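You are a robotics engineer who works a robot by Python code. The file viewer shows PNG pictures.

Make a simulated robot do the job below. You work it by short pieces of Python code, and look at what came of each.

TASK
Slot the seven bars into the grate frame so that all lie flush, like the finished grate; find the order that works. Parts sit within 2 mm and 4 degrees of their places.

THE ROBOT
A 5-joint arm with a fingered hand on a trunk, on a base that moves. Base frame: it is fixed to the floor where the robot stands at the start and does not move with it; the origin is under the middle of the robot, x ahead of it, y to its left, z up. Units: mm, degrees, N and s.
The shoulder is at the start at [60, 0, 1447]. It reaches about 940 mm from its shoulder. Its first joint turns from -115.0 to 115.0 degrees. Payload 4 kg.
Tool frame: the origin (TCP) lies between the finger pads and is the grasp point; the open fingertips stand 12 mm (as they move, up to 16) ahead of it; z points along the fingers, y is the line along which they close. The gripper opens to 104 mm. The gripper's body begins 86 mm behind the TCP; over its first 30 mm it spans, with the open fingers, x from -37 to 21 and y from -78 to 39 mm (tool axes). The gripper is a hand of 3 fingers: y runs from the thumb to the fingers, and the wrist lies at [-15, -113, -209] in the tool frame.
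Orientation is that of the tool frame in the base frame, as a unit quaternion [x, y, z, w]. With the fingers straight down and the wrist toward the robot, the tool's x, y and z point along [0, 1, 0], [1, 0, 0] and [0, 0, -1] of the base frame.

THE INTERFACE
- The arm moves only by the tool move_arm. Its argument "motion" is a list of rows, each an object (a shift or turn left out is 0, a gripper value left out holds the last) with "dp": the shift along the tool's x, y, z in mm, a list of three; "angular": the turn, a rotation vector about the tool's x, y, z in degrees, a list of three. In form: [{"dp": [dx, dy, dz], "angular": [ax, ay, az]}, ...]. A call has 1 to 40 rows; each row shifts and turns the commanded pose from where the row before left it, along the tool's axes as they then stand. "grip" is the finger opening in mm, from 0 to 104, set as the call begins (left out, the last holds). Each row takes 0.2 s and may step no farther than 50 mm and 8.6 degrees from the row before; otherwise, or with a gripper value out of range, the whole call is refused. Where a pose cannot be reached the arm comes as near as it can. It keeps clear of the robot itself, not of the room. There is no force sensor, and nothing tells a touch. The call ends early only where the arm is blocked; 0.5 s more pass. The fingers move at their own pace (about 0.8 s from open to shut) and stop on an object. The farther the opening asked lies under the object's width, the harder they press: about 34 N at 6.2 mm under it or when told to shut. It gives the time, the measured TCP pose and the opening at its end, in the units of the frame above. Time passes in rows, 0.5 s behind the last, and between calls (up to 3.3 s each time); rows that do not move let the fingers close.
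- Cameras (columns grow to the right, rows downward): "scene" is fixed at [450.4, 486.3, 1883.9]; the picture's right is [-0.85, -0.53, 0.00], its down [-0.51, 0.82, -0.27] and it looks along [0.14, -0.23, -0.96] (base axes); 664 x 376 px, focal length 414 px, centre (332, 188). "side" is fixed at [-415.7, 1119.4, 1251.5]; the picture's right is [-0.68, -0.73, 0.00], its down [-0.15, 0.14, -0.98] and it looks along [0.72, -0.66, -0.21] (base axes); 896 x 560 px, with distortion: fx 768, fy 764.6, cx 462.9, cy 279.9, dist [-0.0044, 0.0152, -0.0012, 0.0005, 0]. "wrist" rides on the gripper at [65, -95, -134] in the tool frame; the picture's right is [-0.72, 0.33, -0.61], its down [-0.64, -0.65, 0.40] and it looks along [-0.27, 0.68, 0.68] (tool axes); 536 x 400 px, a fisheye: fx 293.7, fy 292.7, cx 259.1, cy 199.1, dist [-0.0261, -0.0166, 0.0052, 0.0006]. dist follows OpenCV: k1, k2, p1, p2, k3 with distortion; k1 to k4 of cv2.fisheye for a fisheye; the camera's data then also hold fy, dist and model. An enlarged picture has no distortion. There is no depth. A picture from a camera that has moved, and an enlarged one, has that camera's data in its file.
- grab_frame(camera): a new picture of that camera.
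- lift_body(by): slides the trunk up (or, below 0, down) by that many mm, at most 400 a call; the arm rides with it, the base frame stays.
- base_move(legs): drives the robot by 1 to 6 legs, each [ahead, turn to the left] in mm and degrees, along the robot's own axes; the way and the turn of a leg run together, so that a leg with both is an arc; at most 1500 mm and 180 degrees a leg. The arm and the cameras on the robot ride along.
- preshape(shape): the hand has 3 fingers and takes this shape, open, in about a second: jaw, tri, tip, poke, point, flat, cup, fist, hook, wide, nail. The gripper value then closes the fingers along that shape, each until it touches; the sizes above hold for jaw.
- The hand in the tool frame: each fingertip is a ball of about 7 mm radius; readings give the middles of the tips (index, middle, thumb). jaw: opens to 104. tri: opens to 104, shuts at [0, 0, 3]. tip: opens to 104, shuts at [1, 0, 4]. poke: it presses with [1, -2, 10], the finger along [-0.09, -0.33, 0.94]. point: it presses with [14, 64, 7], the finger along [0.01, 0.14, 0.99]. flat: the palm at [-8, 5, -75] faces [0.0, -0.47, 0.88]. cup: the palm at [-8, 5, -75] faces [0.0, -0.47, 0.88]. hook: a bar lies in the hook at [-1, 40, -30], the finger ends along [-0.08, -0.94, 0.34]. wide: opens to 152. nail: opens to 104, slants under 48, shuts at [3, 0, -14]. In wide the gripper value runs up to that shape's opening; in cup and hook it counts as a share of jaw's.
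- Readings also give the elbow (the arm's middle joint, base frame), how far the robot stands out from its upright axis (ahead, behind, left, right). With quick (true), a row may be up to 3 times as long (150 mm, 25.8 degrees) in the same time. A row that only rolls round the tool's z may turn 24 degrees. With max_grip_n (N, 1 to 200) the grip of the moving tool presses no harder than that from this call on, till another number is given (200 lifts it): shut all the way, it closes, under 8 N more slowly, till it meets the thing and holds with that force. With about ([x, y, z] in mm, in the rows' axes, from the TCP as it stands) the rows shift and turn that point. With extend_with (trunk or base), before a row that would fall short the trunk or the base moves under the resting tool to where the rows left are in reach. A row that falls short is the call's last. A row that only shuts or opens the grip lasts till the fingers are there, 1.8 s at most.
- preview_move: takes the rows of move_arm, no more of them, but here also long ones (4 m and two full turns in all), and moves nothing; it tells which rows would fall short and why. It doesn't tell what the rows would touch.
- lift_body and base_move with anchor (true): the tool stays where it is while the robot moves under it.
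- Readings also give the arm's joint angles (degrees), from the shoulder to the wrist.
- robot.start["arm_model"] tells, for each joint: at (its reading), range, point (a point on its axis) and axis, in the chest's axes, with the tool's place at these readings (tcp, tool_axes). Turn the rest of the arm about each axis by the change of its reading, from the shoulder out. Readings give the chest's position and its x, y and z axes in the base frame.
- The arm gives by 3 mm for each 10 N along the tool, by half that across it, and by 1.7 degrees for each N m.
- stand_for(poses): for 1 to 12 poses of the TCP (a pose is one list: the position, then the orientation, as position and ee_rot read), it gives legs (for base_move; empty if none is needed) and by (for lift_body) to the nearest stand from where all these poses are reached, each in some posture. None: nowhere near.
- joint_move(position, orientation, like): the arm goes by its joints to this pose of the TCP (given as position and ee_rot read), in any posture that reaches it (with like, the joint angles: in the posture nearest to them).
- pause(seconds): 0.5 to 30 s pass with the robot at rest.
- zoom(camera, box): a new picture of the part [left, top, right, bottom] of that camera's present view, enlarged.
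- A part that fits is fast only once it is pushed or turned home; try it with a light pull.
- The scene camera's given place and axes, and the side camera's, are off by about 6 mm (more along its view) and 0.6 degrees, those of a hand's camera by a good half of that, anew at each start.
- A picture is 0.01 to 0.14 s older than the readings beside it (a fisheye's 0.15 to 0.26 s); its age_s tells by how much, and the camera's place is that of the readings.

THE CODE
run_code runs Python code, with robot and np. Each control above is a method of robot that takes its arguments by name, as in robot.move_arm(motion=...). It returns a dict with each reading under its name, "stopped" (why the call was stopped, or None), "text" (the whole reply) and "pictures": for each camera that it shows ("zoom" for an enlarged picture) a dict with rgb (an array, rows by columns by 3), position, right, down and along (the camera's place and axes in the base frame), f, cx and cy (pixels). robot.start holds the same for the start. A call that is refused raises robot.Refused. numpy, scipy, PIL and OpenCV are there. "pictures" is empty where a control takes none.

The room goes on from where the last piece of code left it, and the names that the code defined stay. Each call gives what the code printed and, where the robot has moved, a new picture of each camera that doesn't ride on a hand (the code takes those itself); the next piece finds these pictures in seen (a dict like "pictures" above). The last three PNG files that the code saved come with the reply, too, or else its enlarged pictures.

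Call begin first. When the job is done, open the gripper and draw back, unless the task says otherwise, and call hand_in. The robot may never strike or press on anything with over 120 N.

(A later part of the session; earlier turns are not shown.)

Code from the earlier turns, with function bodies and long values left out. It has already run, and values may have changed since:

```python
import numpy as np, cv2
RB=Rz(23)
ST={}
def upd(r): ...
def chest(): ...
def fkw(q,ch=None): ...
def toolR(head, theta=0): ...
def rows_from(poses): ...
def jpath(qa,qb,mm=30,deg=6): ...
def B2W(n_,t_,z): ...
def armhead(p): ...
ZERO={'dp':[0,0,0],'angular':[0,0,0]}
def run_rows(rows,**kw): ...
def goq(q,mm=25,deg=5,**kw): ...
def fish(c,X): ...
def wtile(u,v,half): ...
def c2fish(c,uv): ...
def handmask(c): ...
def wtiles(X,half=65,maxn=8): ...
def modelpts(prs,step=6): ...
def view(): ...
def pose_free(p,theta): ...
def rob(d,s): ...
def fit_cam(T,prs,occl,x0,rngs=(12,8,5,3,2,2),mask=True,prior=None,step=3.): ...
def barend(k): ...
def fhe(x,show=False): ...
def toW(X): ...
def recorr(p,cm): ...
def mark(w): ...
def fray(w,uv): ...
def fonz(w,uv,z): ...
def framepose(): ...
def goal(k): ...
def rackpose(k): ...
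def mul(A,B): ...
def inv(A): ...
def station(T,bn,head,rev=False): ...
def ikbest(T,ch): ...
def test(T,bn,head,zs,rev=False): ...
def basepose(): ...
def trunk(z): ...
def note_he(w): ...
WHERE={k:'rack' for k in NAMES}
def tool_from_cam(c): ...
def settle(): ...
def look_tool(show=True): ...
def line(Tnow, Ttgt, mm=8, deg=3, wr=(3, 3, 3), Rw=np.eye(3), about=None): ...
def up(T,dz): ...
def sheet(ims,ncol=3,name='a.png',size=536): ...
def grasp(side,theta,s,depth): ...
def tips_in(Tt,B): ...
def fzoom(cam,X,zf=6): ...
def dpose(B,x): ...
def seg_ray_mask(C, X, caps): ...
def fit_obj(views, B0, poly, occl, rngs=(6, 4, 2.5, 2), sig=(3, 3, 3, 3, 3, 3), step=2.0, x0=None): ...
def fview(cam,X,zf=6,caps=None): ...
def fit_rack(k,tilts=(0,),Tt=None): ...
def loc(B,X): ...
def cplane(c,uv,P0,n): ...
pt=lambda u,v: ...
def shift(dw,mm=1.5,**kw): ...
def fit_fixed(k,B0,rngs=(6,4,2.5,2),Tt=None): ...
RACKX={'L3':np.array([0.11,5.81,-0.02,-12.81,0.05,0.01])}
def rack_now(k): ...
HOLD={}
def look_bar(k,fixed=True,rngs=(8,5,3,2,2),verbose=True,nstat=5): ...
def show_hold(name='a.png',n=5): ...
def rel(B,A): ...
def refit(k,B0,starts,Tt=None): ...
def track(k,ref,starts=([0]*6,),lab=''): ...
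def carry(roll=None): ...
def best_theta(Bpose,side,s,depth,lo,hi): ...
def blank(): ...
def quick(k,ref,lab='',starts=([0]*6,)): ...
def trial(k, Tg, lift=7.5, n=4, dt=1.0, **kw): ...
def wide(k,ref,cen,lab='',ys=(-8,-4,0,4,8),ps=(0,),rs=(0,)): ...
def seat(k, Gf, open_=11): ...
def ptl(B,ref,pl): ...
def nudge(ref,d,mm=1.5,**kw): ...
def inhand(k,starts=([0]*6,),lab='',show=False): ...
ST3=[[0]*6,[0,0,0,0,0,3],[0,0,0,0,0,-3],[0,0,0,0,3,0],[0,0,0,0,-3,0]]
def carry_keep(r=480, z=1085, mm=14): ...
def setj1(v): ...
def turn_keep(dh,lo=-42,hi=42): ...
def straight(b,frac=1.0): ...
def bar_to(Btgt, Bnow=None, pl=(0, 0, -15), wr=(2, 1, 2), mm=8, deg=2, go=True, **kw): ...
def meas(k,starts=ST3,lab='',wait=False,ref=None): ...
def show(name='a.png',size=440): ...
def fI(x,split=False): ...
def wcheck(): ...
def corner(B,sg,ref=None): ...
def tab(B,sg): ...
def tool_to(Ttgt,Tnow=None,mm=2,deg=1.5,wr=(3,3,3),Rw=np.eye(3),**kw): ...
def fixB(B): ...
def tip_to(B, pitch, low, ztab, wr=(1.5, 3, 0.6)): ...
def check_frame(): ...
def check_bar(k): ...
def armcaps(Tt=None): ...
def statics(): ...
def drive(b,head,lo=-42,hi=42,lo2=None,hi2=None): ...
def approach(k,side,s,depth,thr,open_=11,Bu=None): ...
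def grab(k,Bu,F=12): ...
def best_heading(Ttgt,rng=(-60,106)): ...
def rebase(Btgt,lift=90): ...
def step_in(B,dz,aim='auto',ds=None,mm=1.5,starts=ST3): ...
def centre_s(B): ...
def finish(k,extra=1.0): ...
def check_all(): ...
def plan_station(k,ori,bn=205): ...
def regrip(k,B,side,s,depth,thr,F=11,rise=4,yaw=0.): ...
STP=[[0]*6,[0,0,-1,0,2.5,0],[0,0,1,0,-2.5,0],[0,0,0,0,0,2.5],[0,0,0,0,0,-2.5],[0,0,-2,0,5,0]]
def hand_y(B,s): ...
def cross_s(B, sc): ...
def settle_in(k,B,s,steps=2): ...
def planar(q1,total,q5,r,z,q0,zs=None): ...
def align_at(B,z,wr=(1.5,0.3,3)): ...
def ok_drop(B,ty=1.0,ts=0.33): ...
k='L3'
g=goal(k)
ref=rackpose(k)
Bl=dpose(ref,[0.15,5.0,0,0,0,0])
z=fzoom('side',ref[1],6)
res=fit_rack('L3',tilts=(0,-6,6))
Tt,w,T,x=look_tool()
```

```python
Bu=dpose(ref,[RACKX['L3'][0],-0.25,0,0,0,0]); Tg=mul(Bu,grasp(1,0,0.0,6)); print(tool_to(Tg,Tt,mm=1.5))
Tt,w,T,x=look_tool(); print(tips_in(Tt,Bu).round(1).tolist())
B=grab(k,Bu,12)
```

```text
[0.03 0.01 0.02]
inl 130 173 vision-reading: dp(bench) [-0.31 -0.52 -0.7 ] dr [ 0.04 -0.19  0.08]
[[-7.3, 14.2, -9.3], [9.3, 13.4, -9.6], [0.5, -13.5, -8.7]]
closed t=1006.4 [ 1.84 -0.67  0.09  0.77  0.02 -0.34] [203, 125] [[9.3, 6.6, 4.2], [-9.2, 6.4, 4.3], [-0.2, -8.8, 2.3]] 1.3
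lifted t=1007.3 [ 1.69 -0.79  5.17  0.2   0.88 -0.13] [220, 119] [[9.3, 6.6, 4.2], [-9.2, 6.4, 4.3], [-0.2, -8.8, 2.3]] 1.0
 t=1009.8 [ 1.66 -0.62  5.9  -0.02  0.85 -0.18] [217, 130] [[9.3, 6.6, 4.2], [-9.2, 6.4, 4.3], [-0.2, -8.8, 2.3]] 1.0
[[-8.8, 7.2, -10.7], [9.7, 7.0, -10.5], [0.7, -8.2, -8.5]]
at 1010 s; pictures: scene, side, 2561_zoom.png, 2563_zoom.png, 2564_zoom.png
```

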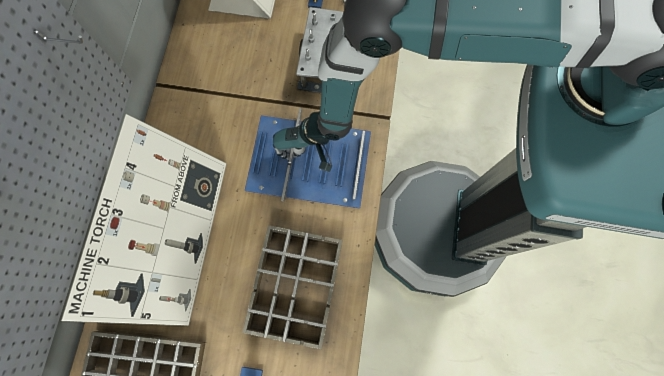

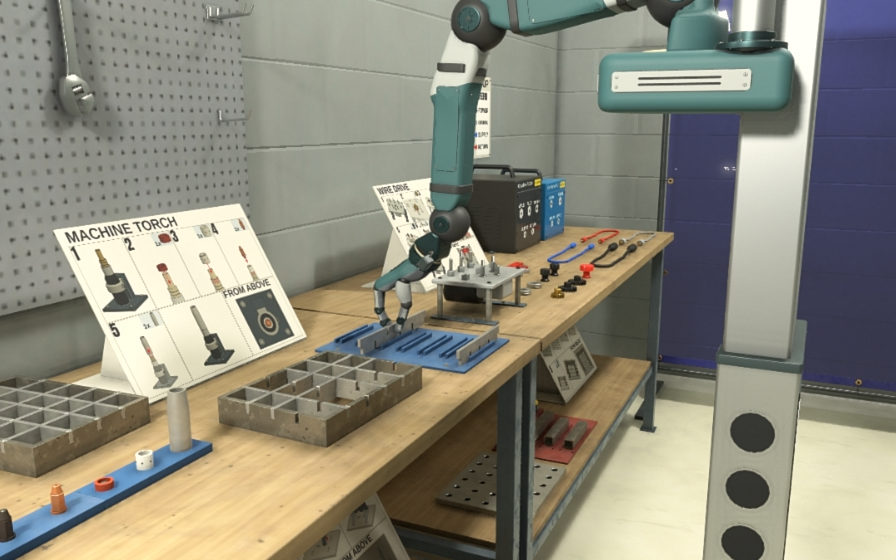

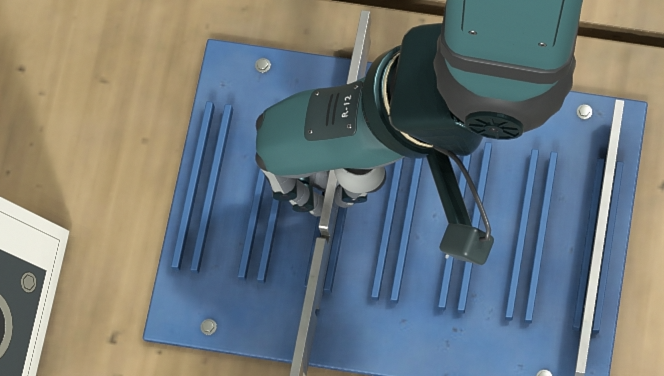

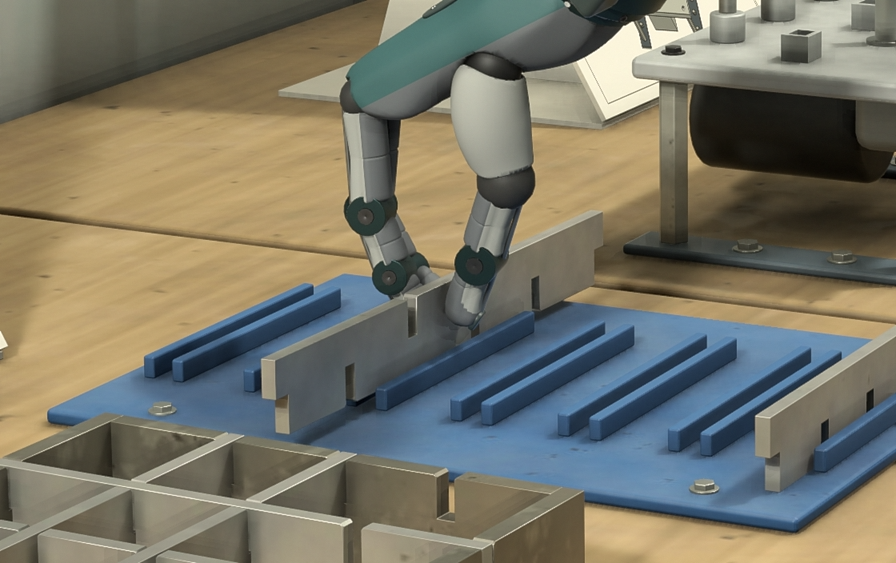

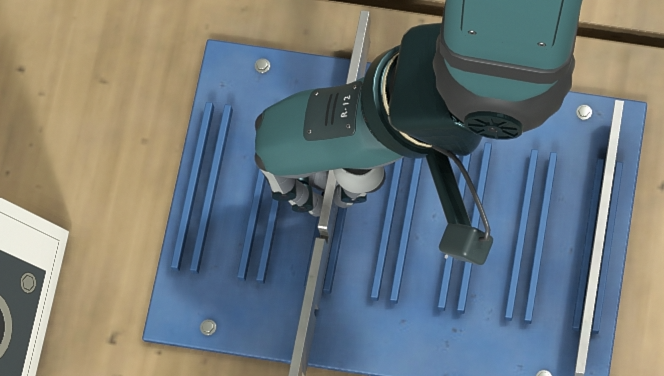

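```python
shift([0,0,-6.2],mm=2); run_rows([ZERO]*3,grip=10); WHERE[k]='rack'; upd(robot.pause(seconds=0.5))
res=fit_rack('L3',tilts=(0,)); RACKX['L3']=res[1]; Tt,w,T,x=look_tool(); print(tips_in(Tt,res[0]).round(1).tolist())
Bu=dpose(ref,[RACKX['L3'][0],-0.25,0,0,0,0]); Tg=mul(Bu,grasp(1,0,-1.7,6)); print(tool_to(Tg,Tt,mm=1.5))
Tt,w,T,x=look_tool(); print(tips_in(Tt,Bu).round(1).tolist())
B=grab(k,Bu,12)
```

```text
L3 [ 1.71 -0.65  0.08  0.53  0.03 -0.39] [(203, 224), (148, 158), (44, 46)]
inl 132 175 vision-reading: dp(bench) [-0.4   0.03 -0.2 ] dr [ 0.11 -0.44  0.08]
[[-8.8, 13.8, -9.7], [9.5, 13.7, -10.5], [0.2, -12.3, -8.7]]
[0.12 0.05 0.09]
inl 127 172 vision-reading: dp(bench) [-0.41 -0.22 -0.75] dr [ 0.   -0.33  0.12]
[[-10.1, 12.8, -9.7], [8.2, 12.6, -10.6], [-1.3, -13.4, -9.0]]
closed t=1016.7 [ 1.73 -0.73  0.1   0.71  0.02 -0.41] [209, 127] [[8.1, 8.8, 2.9], [-7.9, 8.1, 3.8], [-0.6, -7.2, 2.3]] 1.9
lifted t=1017.9 [ 1.44  0.02  6.23 -0.17  1.64 -0.7 ] [222, 145] [[8.1, 8.8, 2.9], [-7.9, 8.1, 3.8], [-0.6, -7.2, 2.3]] 1.8
 t=1020.4 [ 1.56  0.02  5.84 -1.11 -0.12 -0.23] [222, 132] [[10.1, 8.1, 3.9], [-10.2, 7.7, 4.3], [-1.5, -7.6, 3.1]] 0.6
[[-12.4, 9.8, -9.4], [7.9, 9.5, -9.9], [-0.8, -5.9, -8.9]]
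at 1020 s; pictures: scene, side, 2588_zoom.png, 2590_zoom.png, 2591_zoom.png
```

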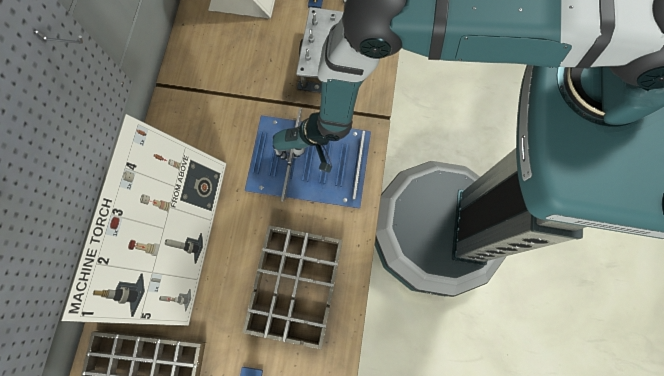

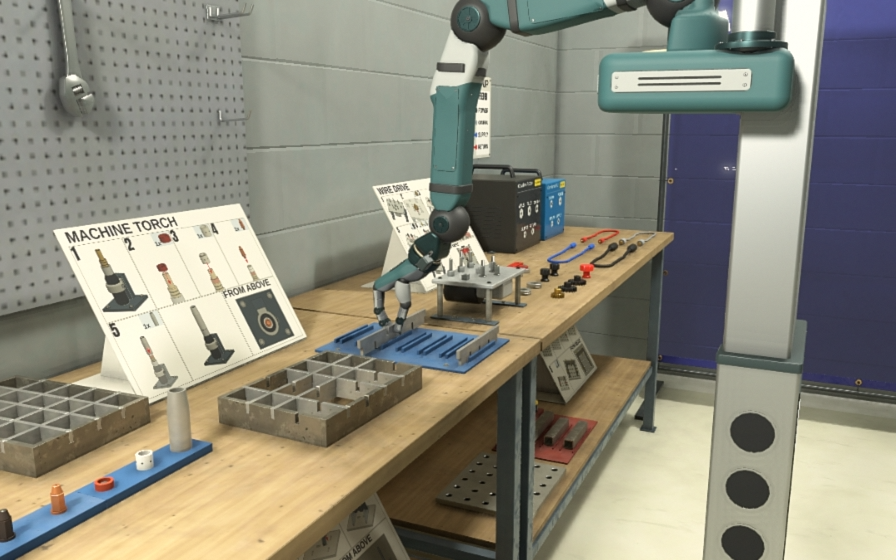

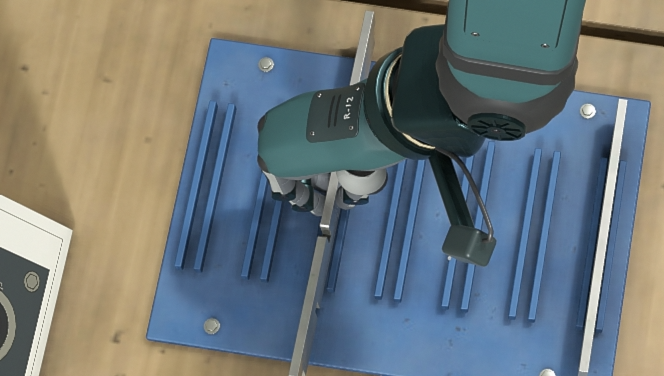

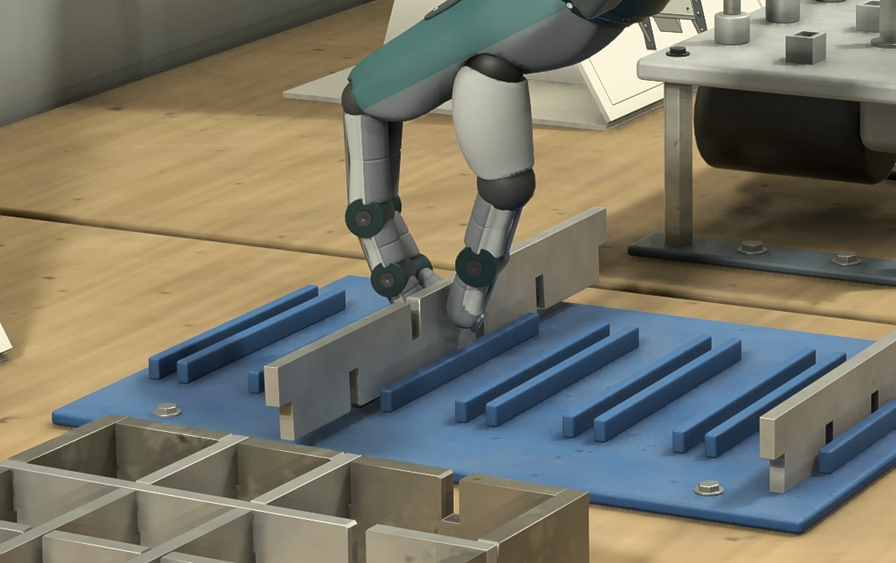

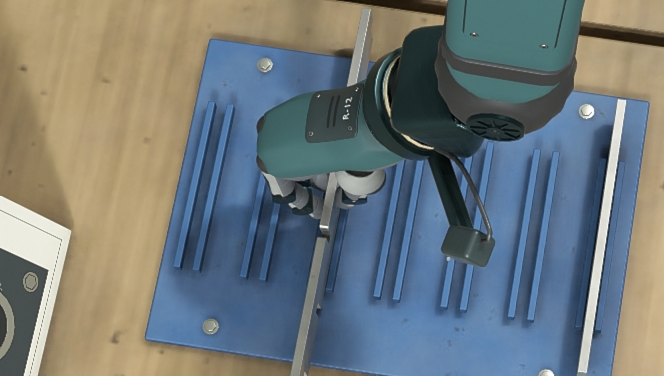

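```python
upd(robot.pause(seconds=2)); B=meas(k,ref=ref,starts=STP); print(tips_in(HOLD['Tt'],B).round(1).tolist())
assert abs(rel(B,ref)[4])<2.5
shift([0,0,50],mm=6); shift([0,0,60],mm=12); inhand(k,ST3,'up')
carry_keep(r=450,z=1050); inhand(k,ST3,'carry')
for ori in ([0,0,0],[0,2,0],[0,-2,0]): plan_station(k,ori,195)
print(ST['q'],ST['p']@RB)
```

```text
t=1022.4 cam 0/0 bar [(63, 74), (46, 69), (46, 62), (116, 126), (22, 25), (180, 195), (171, 195)] 
   pose [ 1.37 -0.14  5.91 -1.25 -0.12 -0.27] 
   corners -: [  1.44  -0.22 -24.15] +: [  1.43  -1.36 -23.61]  tabs -: [ 0.13 -9.11] +: [-1.05 -8.55]
[[-12.0, 8.6, -9.6], [8.3, 8.3, -10.1], [-0.4, -7.1, -9.1]]
up t=1026.0 change [-0.24  0.4  -0.1  -2.96  0.07 -2.55] [(106, 132), (78, 89), (78, 82)] tips [[-11.0, 8.3, -9.2], [7.4, 8.9, -10.8], [-1.5, -7.2, -9.7]]
carry t=1028.1 change [ 0.19 -0.47 -0.11  0.82  1.04  0.86] [(107, 137), (80, 89), (81, 85)] tips [[-10.0, 8.8, -9.8], [6.2, 8.9, -8.8], [-1.6, -6.9, -9.5]]
[0, 0, 0] [195.   256.43   0.  ] L 274
[0, 2, 0] [195.   238.18   0.  ] L 273
[0, -2, 0] [195.   274.77   0.  ] L 274
[ -0.9  54.3 125.2 -36.2   0.2] [ 705.43  -75.1  1051.1 ]
at 1028 s; pictures: scene, side, 2611_zoom.png, 2612_zoom.png, 2613_zoom.png
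```

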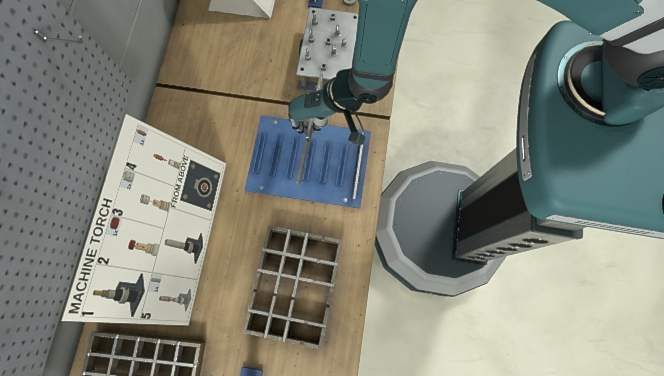

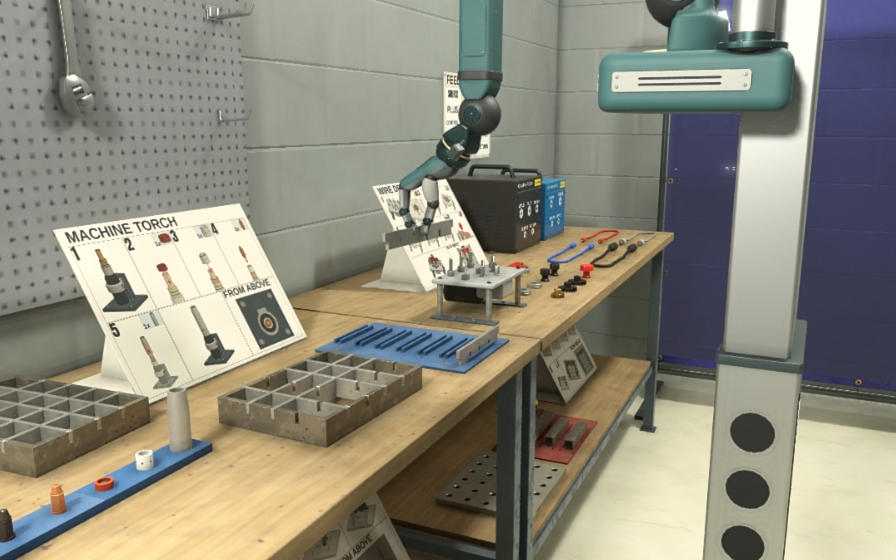

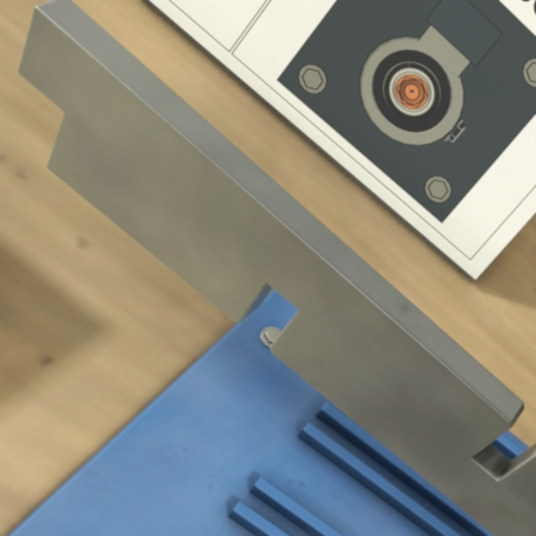

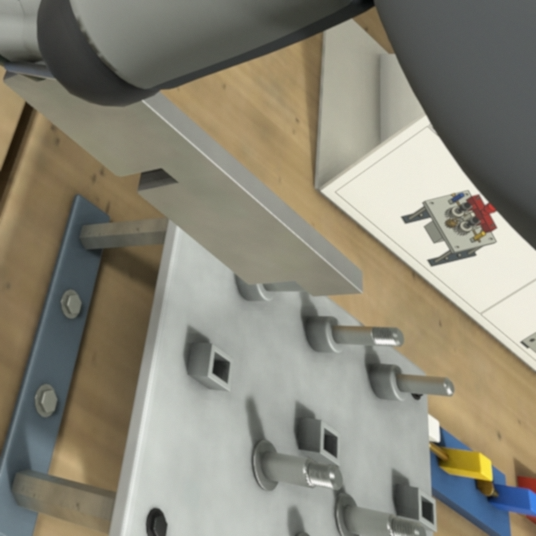

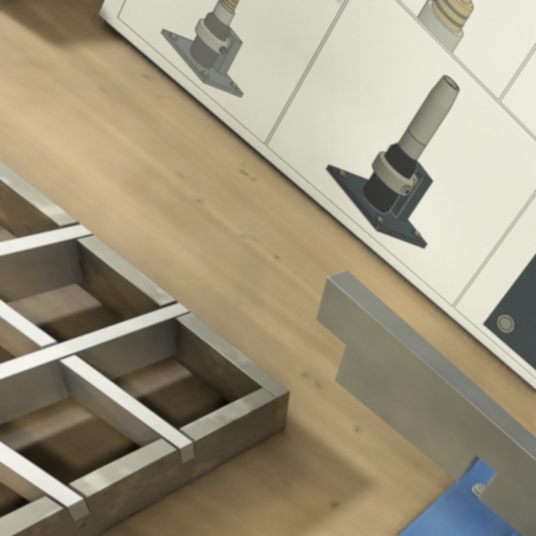

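```python
b,L=plan_station(k,[0,0,0],195)
drive(b,23,lo=-20,hi=30,lo2=-25,hi2=30)
print(ST['q'],ST['p']@RB); B=inhand(k,ST3,'arrived')
for ori in ([0,0,0],[0,2,0],[0,-2,0]): plan_station(k,ori,195)
Tq=mul(dpose(g,[0,0,190,0,0,0]),inv(HOLD['G'])); q,ep,er=ikbest(Tq,chest()); print(q,ep,er)
setj1(q[0])
print(bar_to(dpose(g,[0,0,75,0,0,0]),wr=(1.3,1.2,1.7),mm=12)[1])
B=meas(k,wait=True); print(tips_in(HOLD['Tt'],B).round(1).tolist()); show()
```

```text
[0, 0, 0] [195.   256.43   0.  ] L 274
base [195.6  260.15   0.  ] heading 113.05
base [195.23 259.55   0.  ] want [195.   256.43   0.  ] heading 23.00
[ 25.2  53.8 125.4 -35.4   0. ] [ 668.48   81.48 1052.8 ]
arrived t=1048.7 change [ 0.67  0.58  0.31 -0.69  0.06  2.17] [(102, 129), (81, 85), (73, 85)] tips [[-9.8, 9.1, -9.1], [7.2, 7.8, -8.6], [-1.4, -7.7, -9.1]]
[0, 0, 0] [195.  272.6   0. ] L 271
[0, 2, 0] [195.   254.74   0.  ] L 270
[0, -2, 0] [195.   290.51   0.  ] L 272
[  2.3   57.47 134.34 -52.45  -0.28] [ 0.   -0.01  0.  ] [0.85 0.32 0.7 ]
[-0.    1.02  0.38]
 t=1053.7 cam 893/1190 bar [(63, 74), (62, 68), (51, 75), (0, 0), (0, 0), (188, 209), (164, 186)] 
   pose [-0.33  0.67 76.22 -0.76  1.23 -0.7 ] 
   corners -: [-0.93  1.78 49.03] +: [-1.01 -1.23 43.84]  tabs -: [ 2.04 64.17] +: [-1.08 58.79]
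[[-9.9, 8.6, -8.5], [7.4, 7.7, -8.8], [-1.2, -8.0, -8.7]]
at 1054 s; pictures: scene, side, a.png
```

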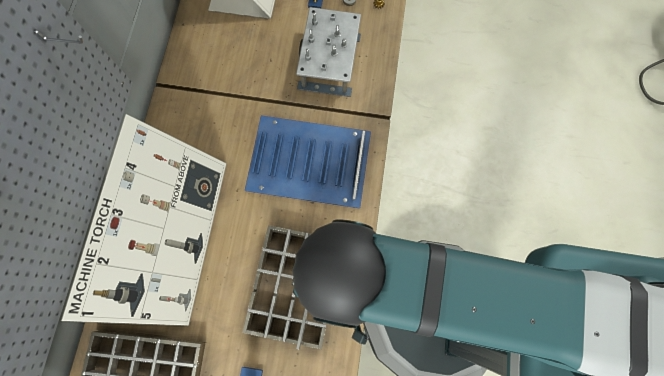

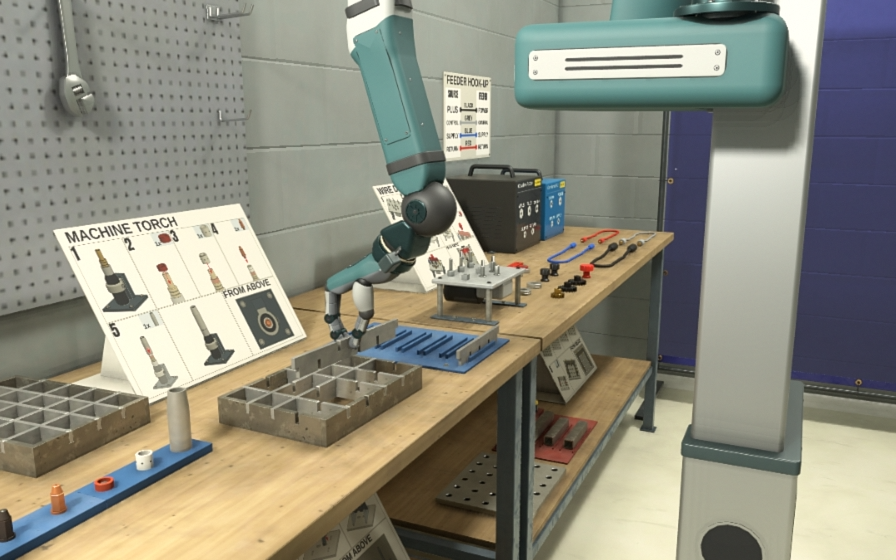

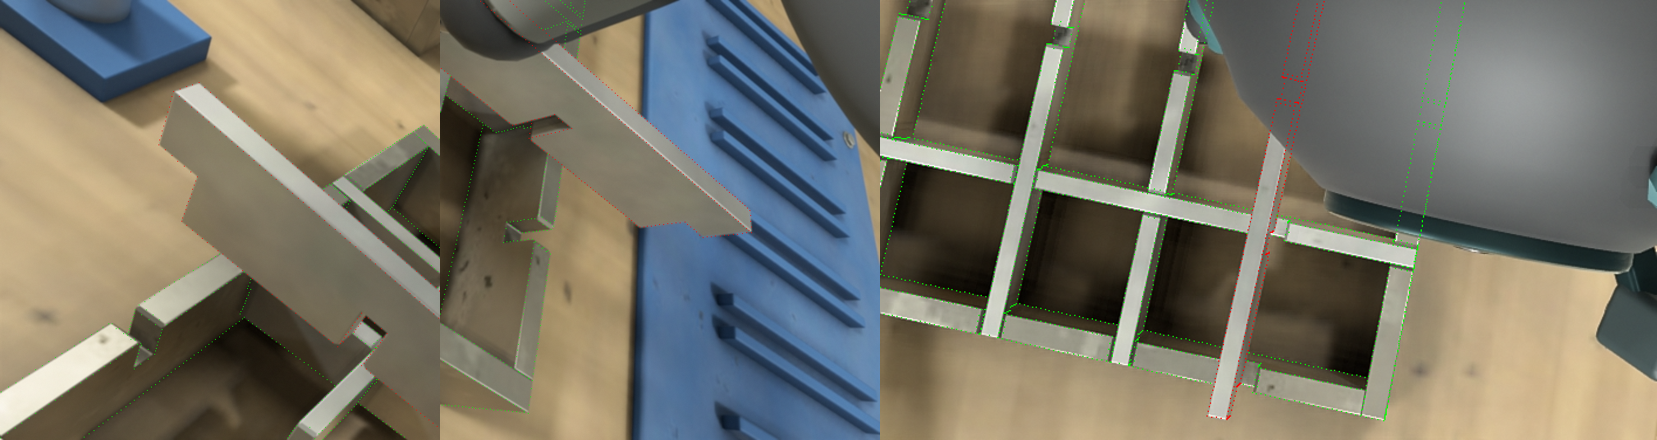

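```python
print(bar_to(dpose(g,[0,0,40,0,0,0]),B,wr=(1.3,1.0,2.0),mm=5)[1])
B=meas(k,wait=True); print(tips_in(HOLD['Tt'],B).round(1).tolist()); print([cross_s(B,s_) for s_ in (-78,18,69)]); wcheck(); show()
```

```text
[-0.    0.54  0.1 ]
 t=1056.1 cam 900/1183 bar [(52, 73), (60, 72), (50, 71), (0, 0), (0, 0), (177, 213), (153, 181)] 
   pose [-0.77 -0.26 40.55 -0.43  0.65  0.49] 
   corners -: [-1.09 -1.53 12.13] +: [-1.12  0.55  9.36]  tabs -: [-1.46 27.24] +: [ 0.71 24.36]
[[-9.9, 8.5, -8.4], [7.4, 7.6, -8.7], [-1.1, -7.6, -8.2]]
[array([-1.1 , -1.16, 11.64]), array([-1.11, -0.34, 10.54]), array([-1.11,  0.1 ,  9.96])]
   wrist-only diff [ 0.01  0.12 -0.16 -0.27 -0.04  0.  ] tips [[-9.9, 8.5, -8.2], [7.4, 7.5, -8.5], [-1.1, -7.7, -8.1]]
at 1056 s; pictures: scene, side, a.png
```

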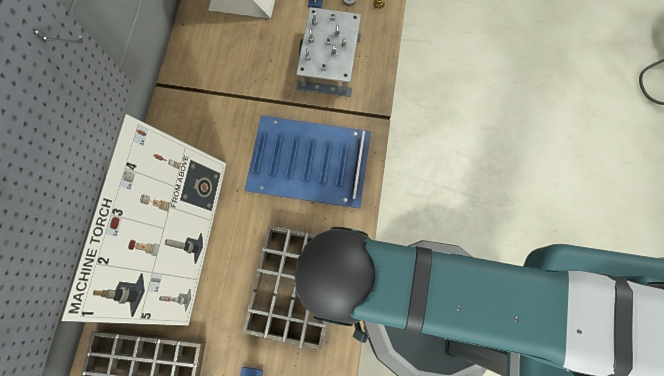

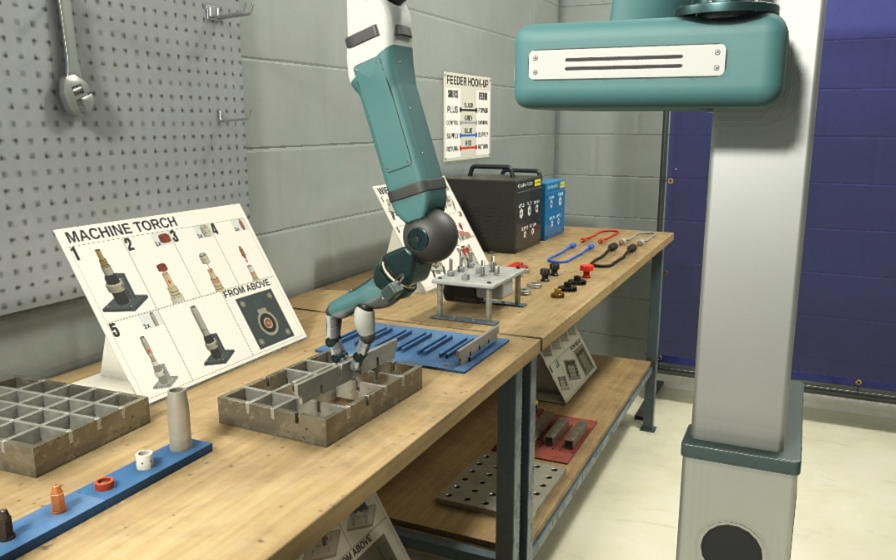

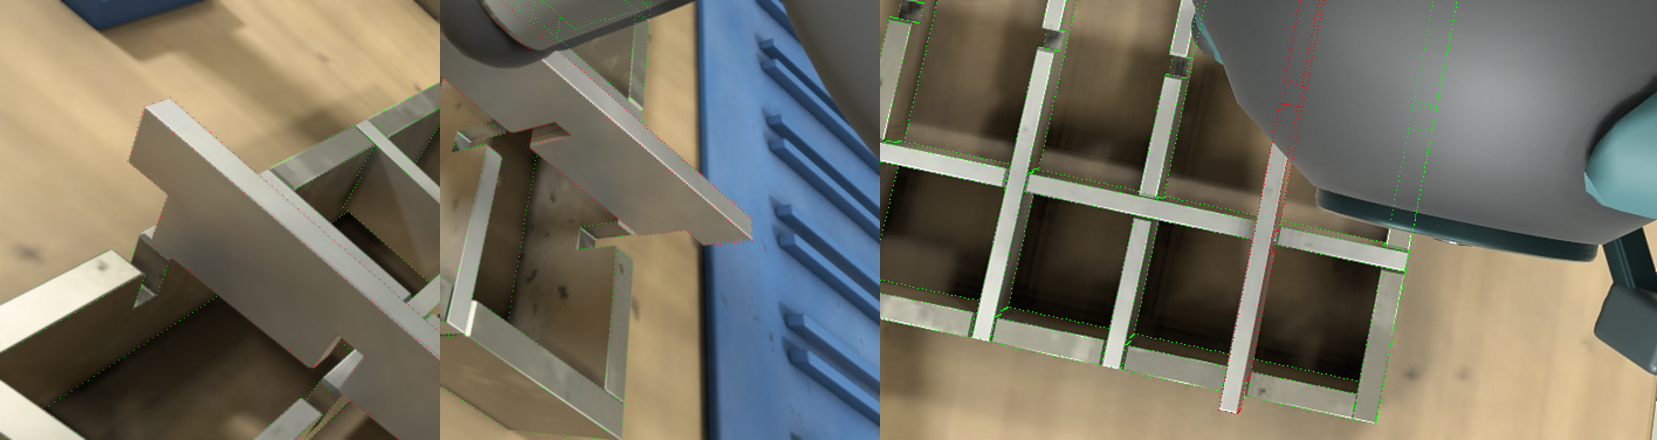

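```python
def cs3(B): print('   cross',[cross_s(B,s_).round(2).tolist() for s_ in (-78,18,69)])
er=bar_to(dpose(g,[0,0,33.5,0,0,0]),B,pl=(0,0,-29.8),wr=(1.5,0.8,3),mm=2,deg=0.6)[1]; print(er); B=meas(k,wait=True); cs3(B)
if abs(centre_s(B))>0.35:
    B=step_in(B,0,'mid'); cs3(B)
B=step_in(B,-7,'mid',starts=STP); cs3(B); print(tips_in(HOLD['Tt'],B).round(1).tolist()); show()
```

```text
[-0.    0.87  0.05]
 t=1057.6 cam 938/1201 bar [(56, 72), (61, 75), (50, 70), (0, 0), (0, 0), (177, 207), (143, 177)] 
   pose [ 1.    0.57 32.81  0.4   0.84 -0.05] 
   corners -: [0.58 0.88 4.8 ] +: [0.55 0.68 1.24]  tabs -: [ 0.78 19.91] +: [ 0.57 16.22]
   cross [[0.57, 0.85, 4.16], [0.56, 0.76, 2.76], [0.56, 0.72, 2.01]]
  -> ds -0.56 dy -0.67 dz 0.00 (mid)
 t=1058.7 cam 945/1231 bar [(63, 72), (64, 77), (51, 73), (0, 0), (0, 0), (179, 210), (147, 179)] 
   pose [ 0.09  0.66 32.68  0.29  0.96  0.05] 
   corners -: [-0.39  0.71  4.92] +: [-0.43  0.91  0.85]  tabs -: [ 0.63 20.04] +: [ 0.84 15.82]
   cross [[-0.4, 0.75, 4.19], [-0.41, 0.83, 2.58], [-0.42, 0.87, 1.73]]
  -> ds 0.41 dy -0.74 dz -7.00 (mid)
 t=1060.9 cam 952/1229 bar [(62, 67), (56, 74), (54, 71), (0, 0), (0, 0), (178, 199), (152, 170)] 
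   pose [ 1.11 -0.54 27.21  0.66  1.54  0.69] 
   corners -: [ 0.36 -1.69  0.68] +: [ 0.25  1.28 -5.83]  tabs -: [-1.91 15.85] +: [1.17 9.09]
   cross [[0.34, -1.16, -0.48], [0.3, 0.02, -3.06], [0.27, 0.64, -4.43]]
[[-11.7, 7.3, -8.3], [7.6, 8.0, -8.6], [-1.2, -7.1, -9.9]]
at 1061 s; pictures: scene, side, a.png
```

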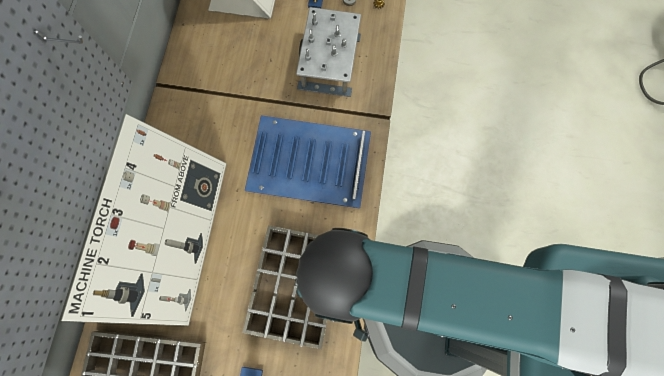

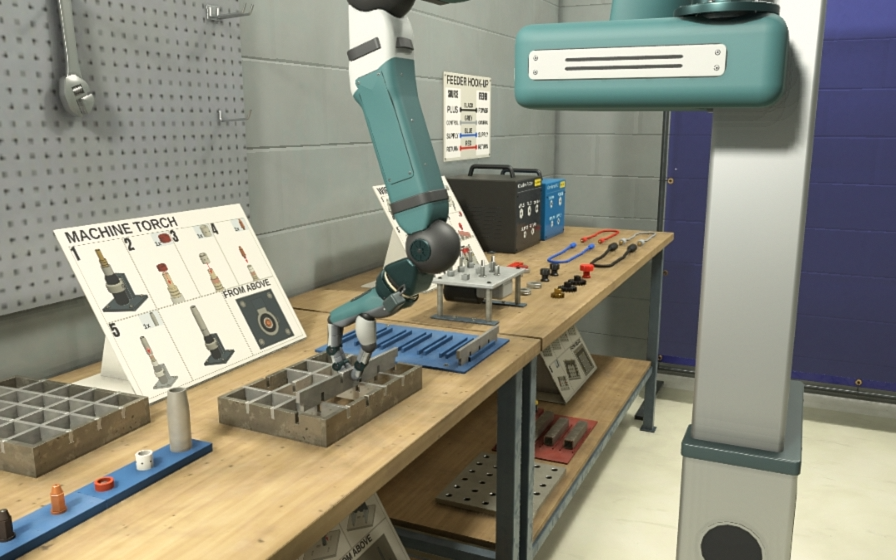

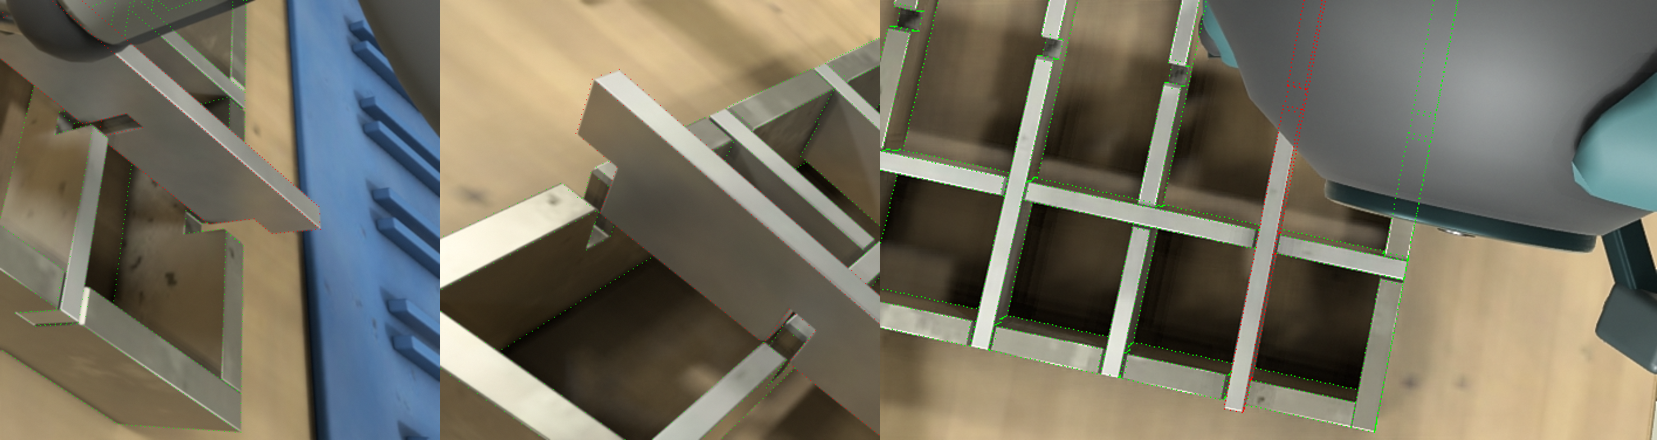

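```python
er=bar_to(dpose(g,[0,0,27.2,0,0,0]),B,pl=(0,0,-29.8),wr=(1.5,0.5,3),mm=2,deg=0.6)[1]; print(er); B=meas(k,wait=True,starts=STP); cs3(B)
B=step_in(B,-5,'mid',starts=STP); cs3(B); print(tips_in(HOLD['Tt'],B).round(1).tolist()); show()
```

```text
[-0.    2.06  0.04]
 t=1062.3 cam 918/1204 bar [(64, 69), (54, 73), (57, 74), (0, 0), (0, 0), (177, 197), (152, 169)] 
   pose [ 0.95 -0.27 26.78  0.3   2.31  0.78] 
   corners -: [-0.14 -1.79  1.88] +: [-0.36  1.54 -7.88]  tabs -: [-1.93 17.1 ] +: [1.53 6.97]
   cross [[-0.18, -1.19, 0.13], [-0.26, 0.12, -3.72], [-0.31, 0.82, -5.77]]
  -> ds 0.19 dy 0.20 dz -5.00 (mid)
 t=1064.4 cam 905/1212 bar [(54, 66), (53, 65), (47, 69), (0, 0), (0, 0), (171, 191), (143, 159)] 
   pose [ 1.28 -0.11 21.47  0.36  2.7   1.  ] 
   corners -: [ 0.03 -2.07 -2.6 ] +: [ -0.27   2.2  -14.  ]  tabs -: [-2.24 12.65] +: [2.2  0.81]
   cross [[-0.02, -1.31, -4.64], [-0.14, 0.38, -9.15], [-0.21, 1.28, -11.54]]
[[-11.6, 7.6, -8.5], [7.3, 8.0, -7.9], [-1.3, -7.0, -9.9]]
at 1064 s; pictures: scene, side, a.png
```

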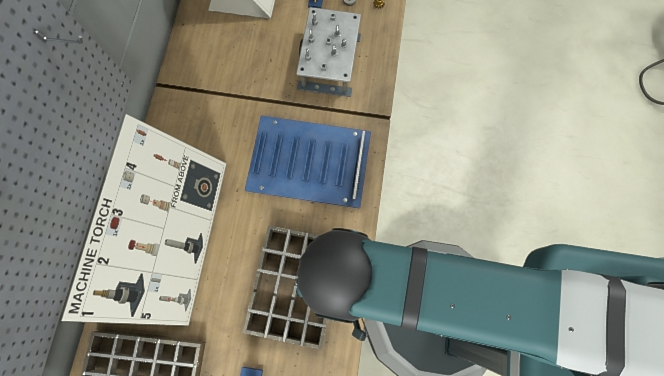

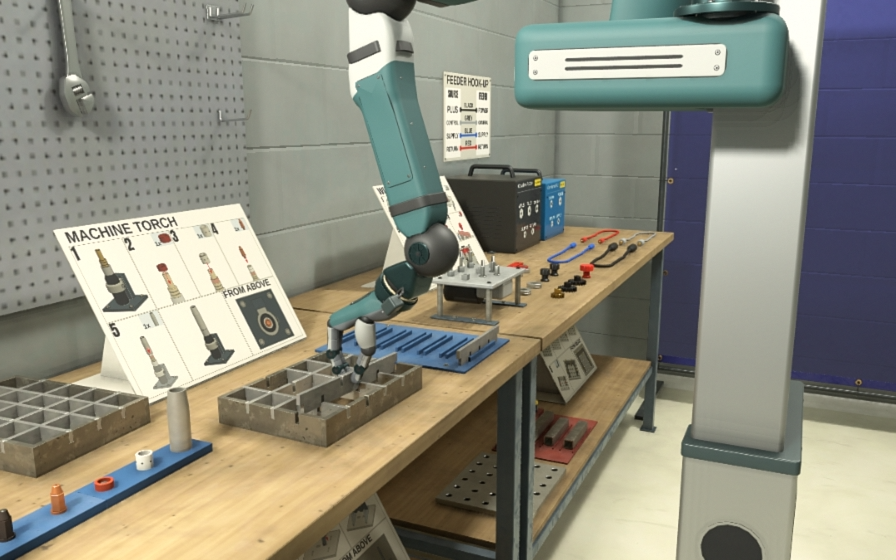

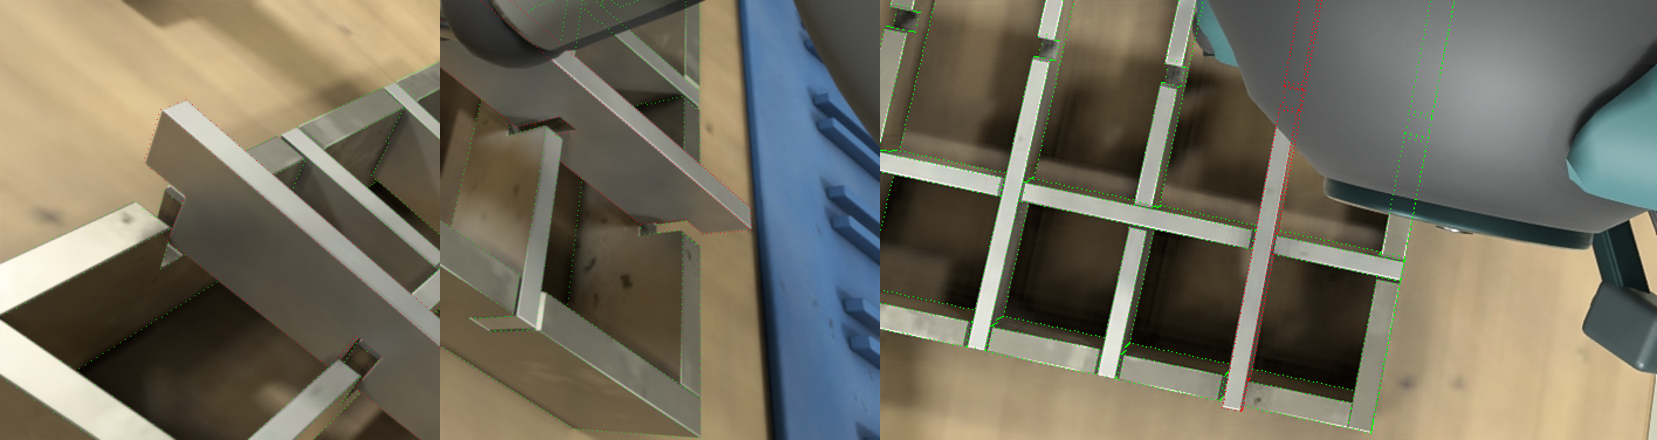

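```python
nudge(g,[-0.1,-1.6,0.3],mm=1); B=meas(k,wait=True,starts=STP); cs3(B)
a=tab(B,1)
if abs(a[1])<1.3:
    nudge(g,[0,-a[1]*0.5,-3.5],mm=1); B=meas(k,wait=True,starts=STP); cs3(B)
show()
```

```text
t=1066.1 cam 856/1125 bar [(48, 68), (55, 59), (48, 74), (0, 0), (0, 0), (170, 181), (144, 156)] 
   pose [ 1.13 -2.44 21.44  3.7   2.41  1.95] 
   corners -: [ 0.02 -4.83 -3.3 ] +: [ -0.34   3.76 -13.24]  tabs -: [-5.95 11.89] +: [2.96 1.57]
   cross [[-0.05, -3.29, -5.08], [-0.19, 0.1, -9.01], [-0.26, 1.9, -11.1]]
at 1066 s; pictures: scene, side, a.png
```

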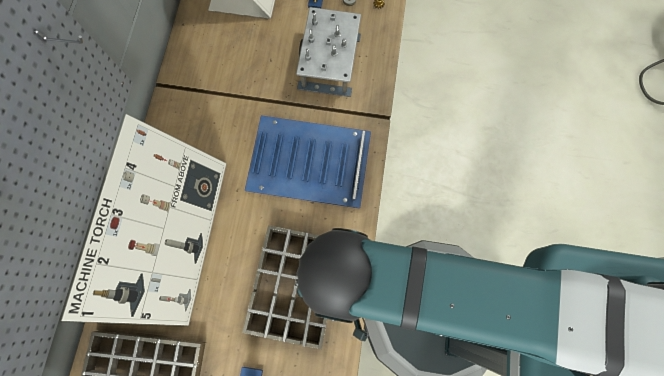

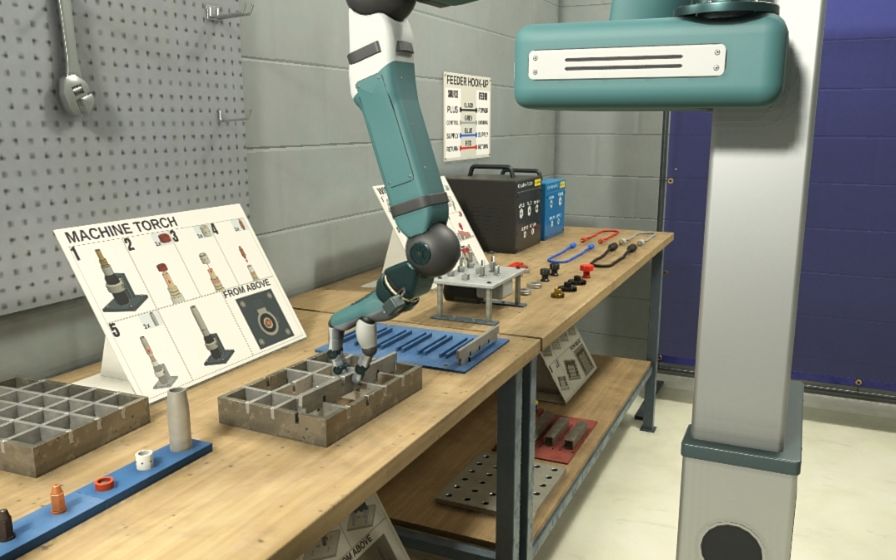

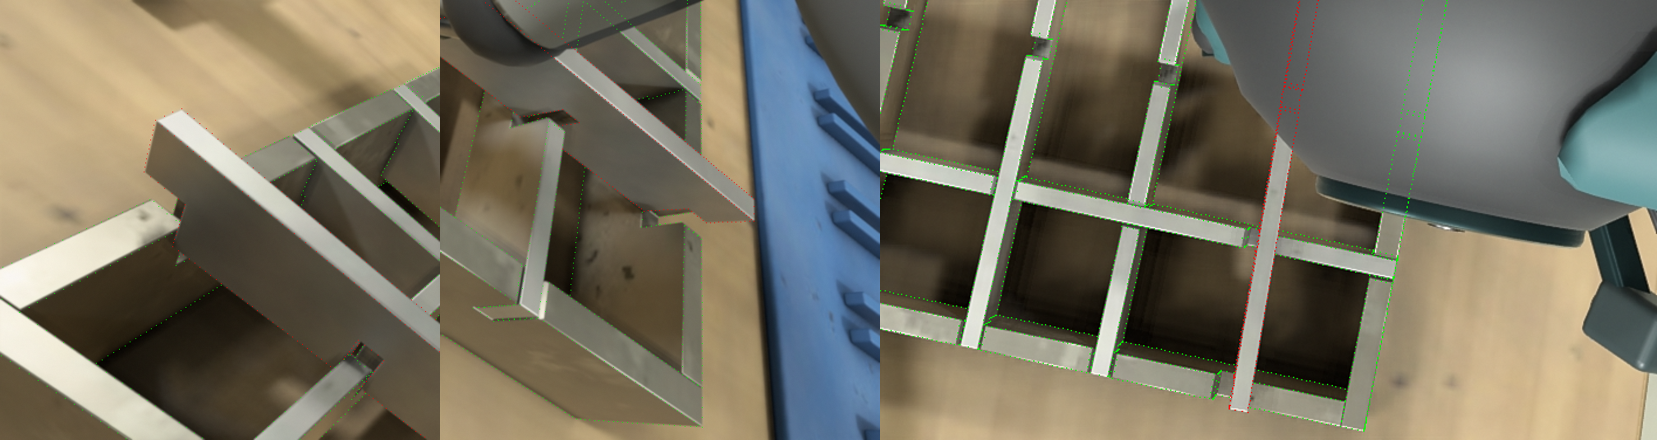

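```python
nudge(g,[0,2.0,0.5],mm=0.7); B=meas(k,wait=True,starts=[[0,0,0,-3,0,-1.3]]+STP); cs3(B); print(tips_in(HOLD['Tt'],B).round(1).tolist()); show()
```

```text
t=1067.3 cam 888/1170 bar [(18, 40), (54, 64), (18, 47), (0, 0), (0, 0), (171, 191), (147, 162)] 
   pose [ 1.16 -0.97 22.    1.79  2.8   0.97] 
   corners -: [-0.14 -2.2  -1.85] +: [ -0.46   2.09 -13.64]  tabs -: [-2.75 13.39] +: [1.71 1.16]
   cross [[-0.19, -1.43, -3.96], [-0.32, 0.26, -8.62], [-0.39, 1.17, -11.1]]
[[-11.3, 7.3, -8.6], [7.6, 7.7, -7.9], [-1.1, -7.3, -9.6]]
at 1067 s; pictures: scene, side, a.png
```

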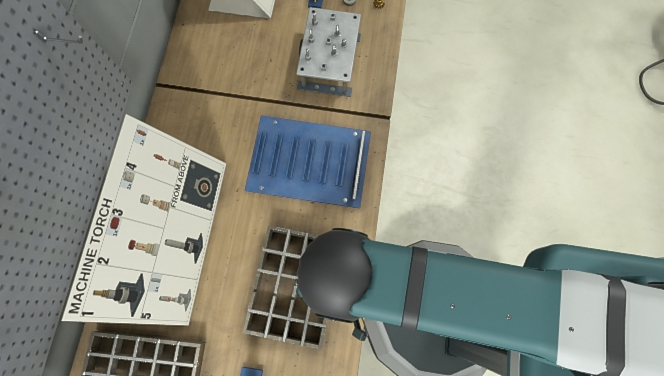

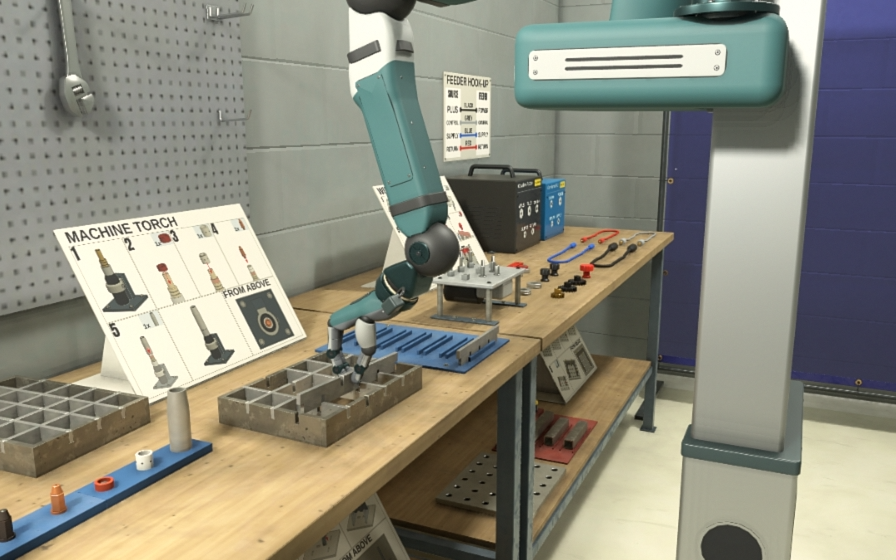

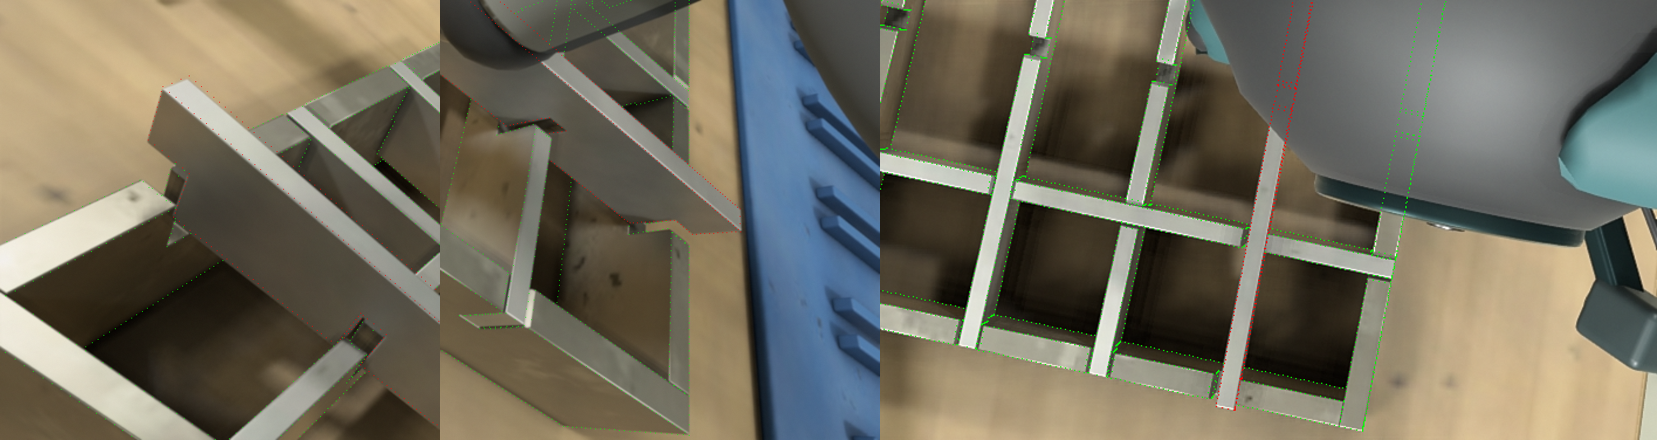

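```python
nudge(g,[0,1.0,0.0],mm=0.5); B=meas(k,wait=True,starts=[[0,0,0,-1,0,-0.8]]+STP); cs3(B); print(tips_in(HOLD['Tt'],B).round(1).tolist()); show()
```

```text
t=1068.5 cam 912/1198 bar [(35, 69), (55, 66), (43, 76), (0, 0), (0, 0), (160, 190), (139, 163)] 
   pose [ 1.   -0.6  22.86  1.93  2.61  0.97] 
   corners -: [-0.22 -1.75 -1.4 ] +: [ -0.51   2.54 -12.37]  tabs -: [-2.33 13.83] +: [2.12 2.44]
   cross [[-0.27, -0.98, -3.37], [-0.39, 0.71, -7.7], [-0.45, 1.61, -10.01]]
[[-11.3, 7.4, -8.4], [7.6, 7.9, -7.9], [-1.1, -7.2, -9.4]]
at 1069 s; pictures: scene, side, a.png
```

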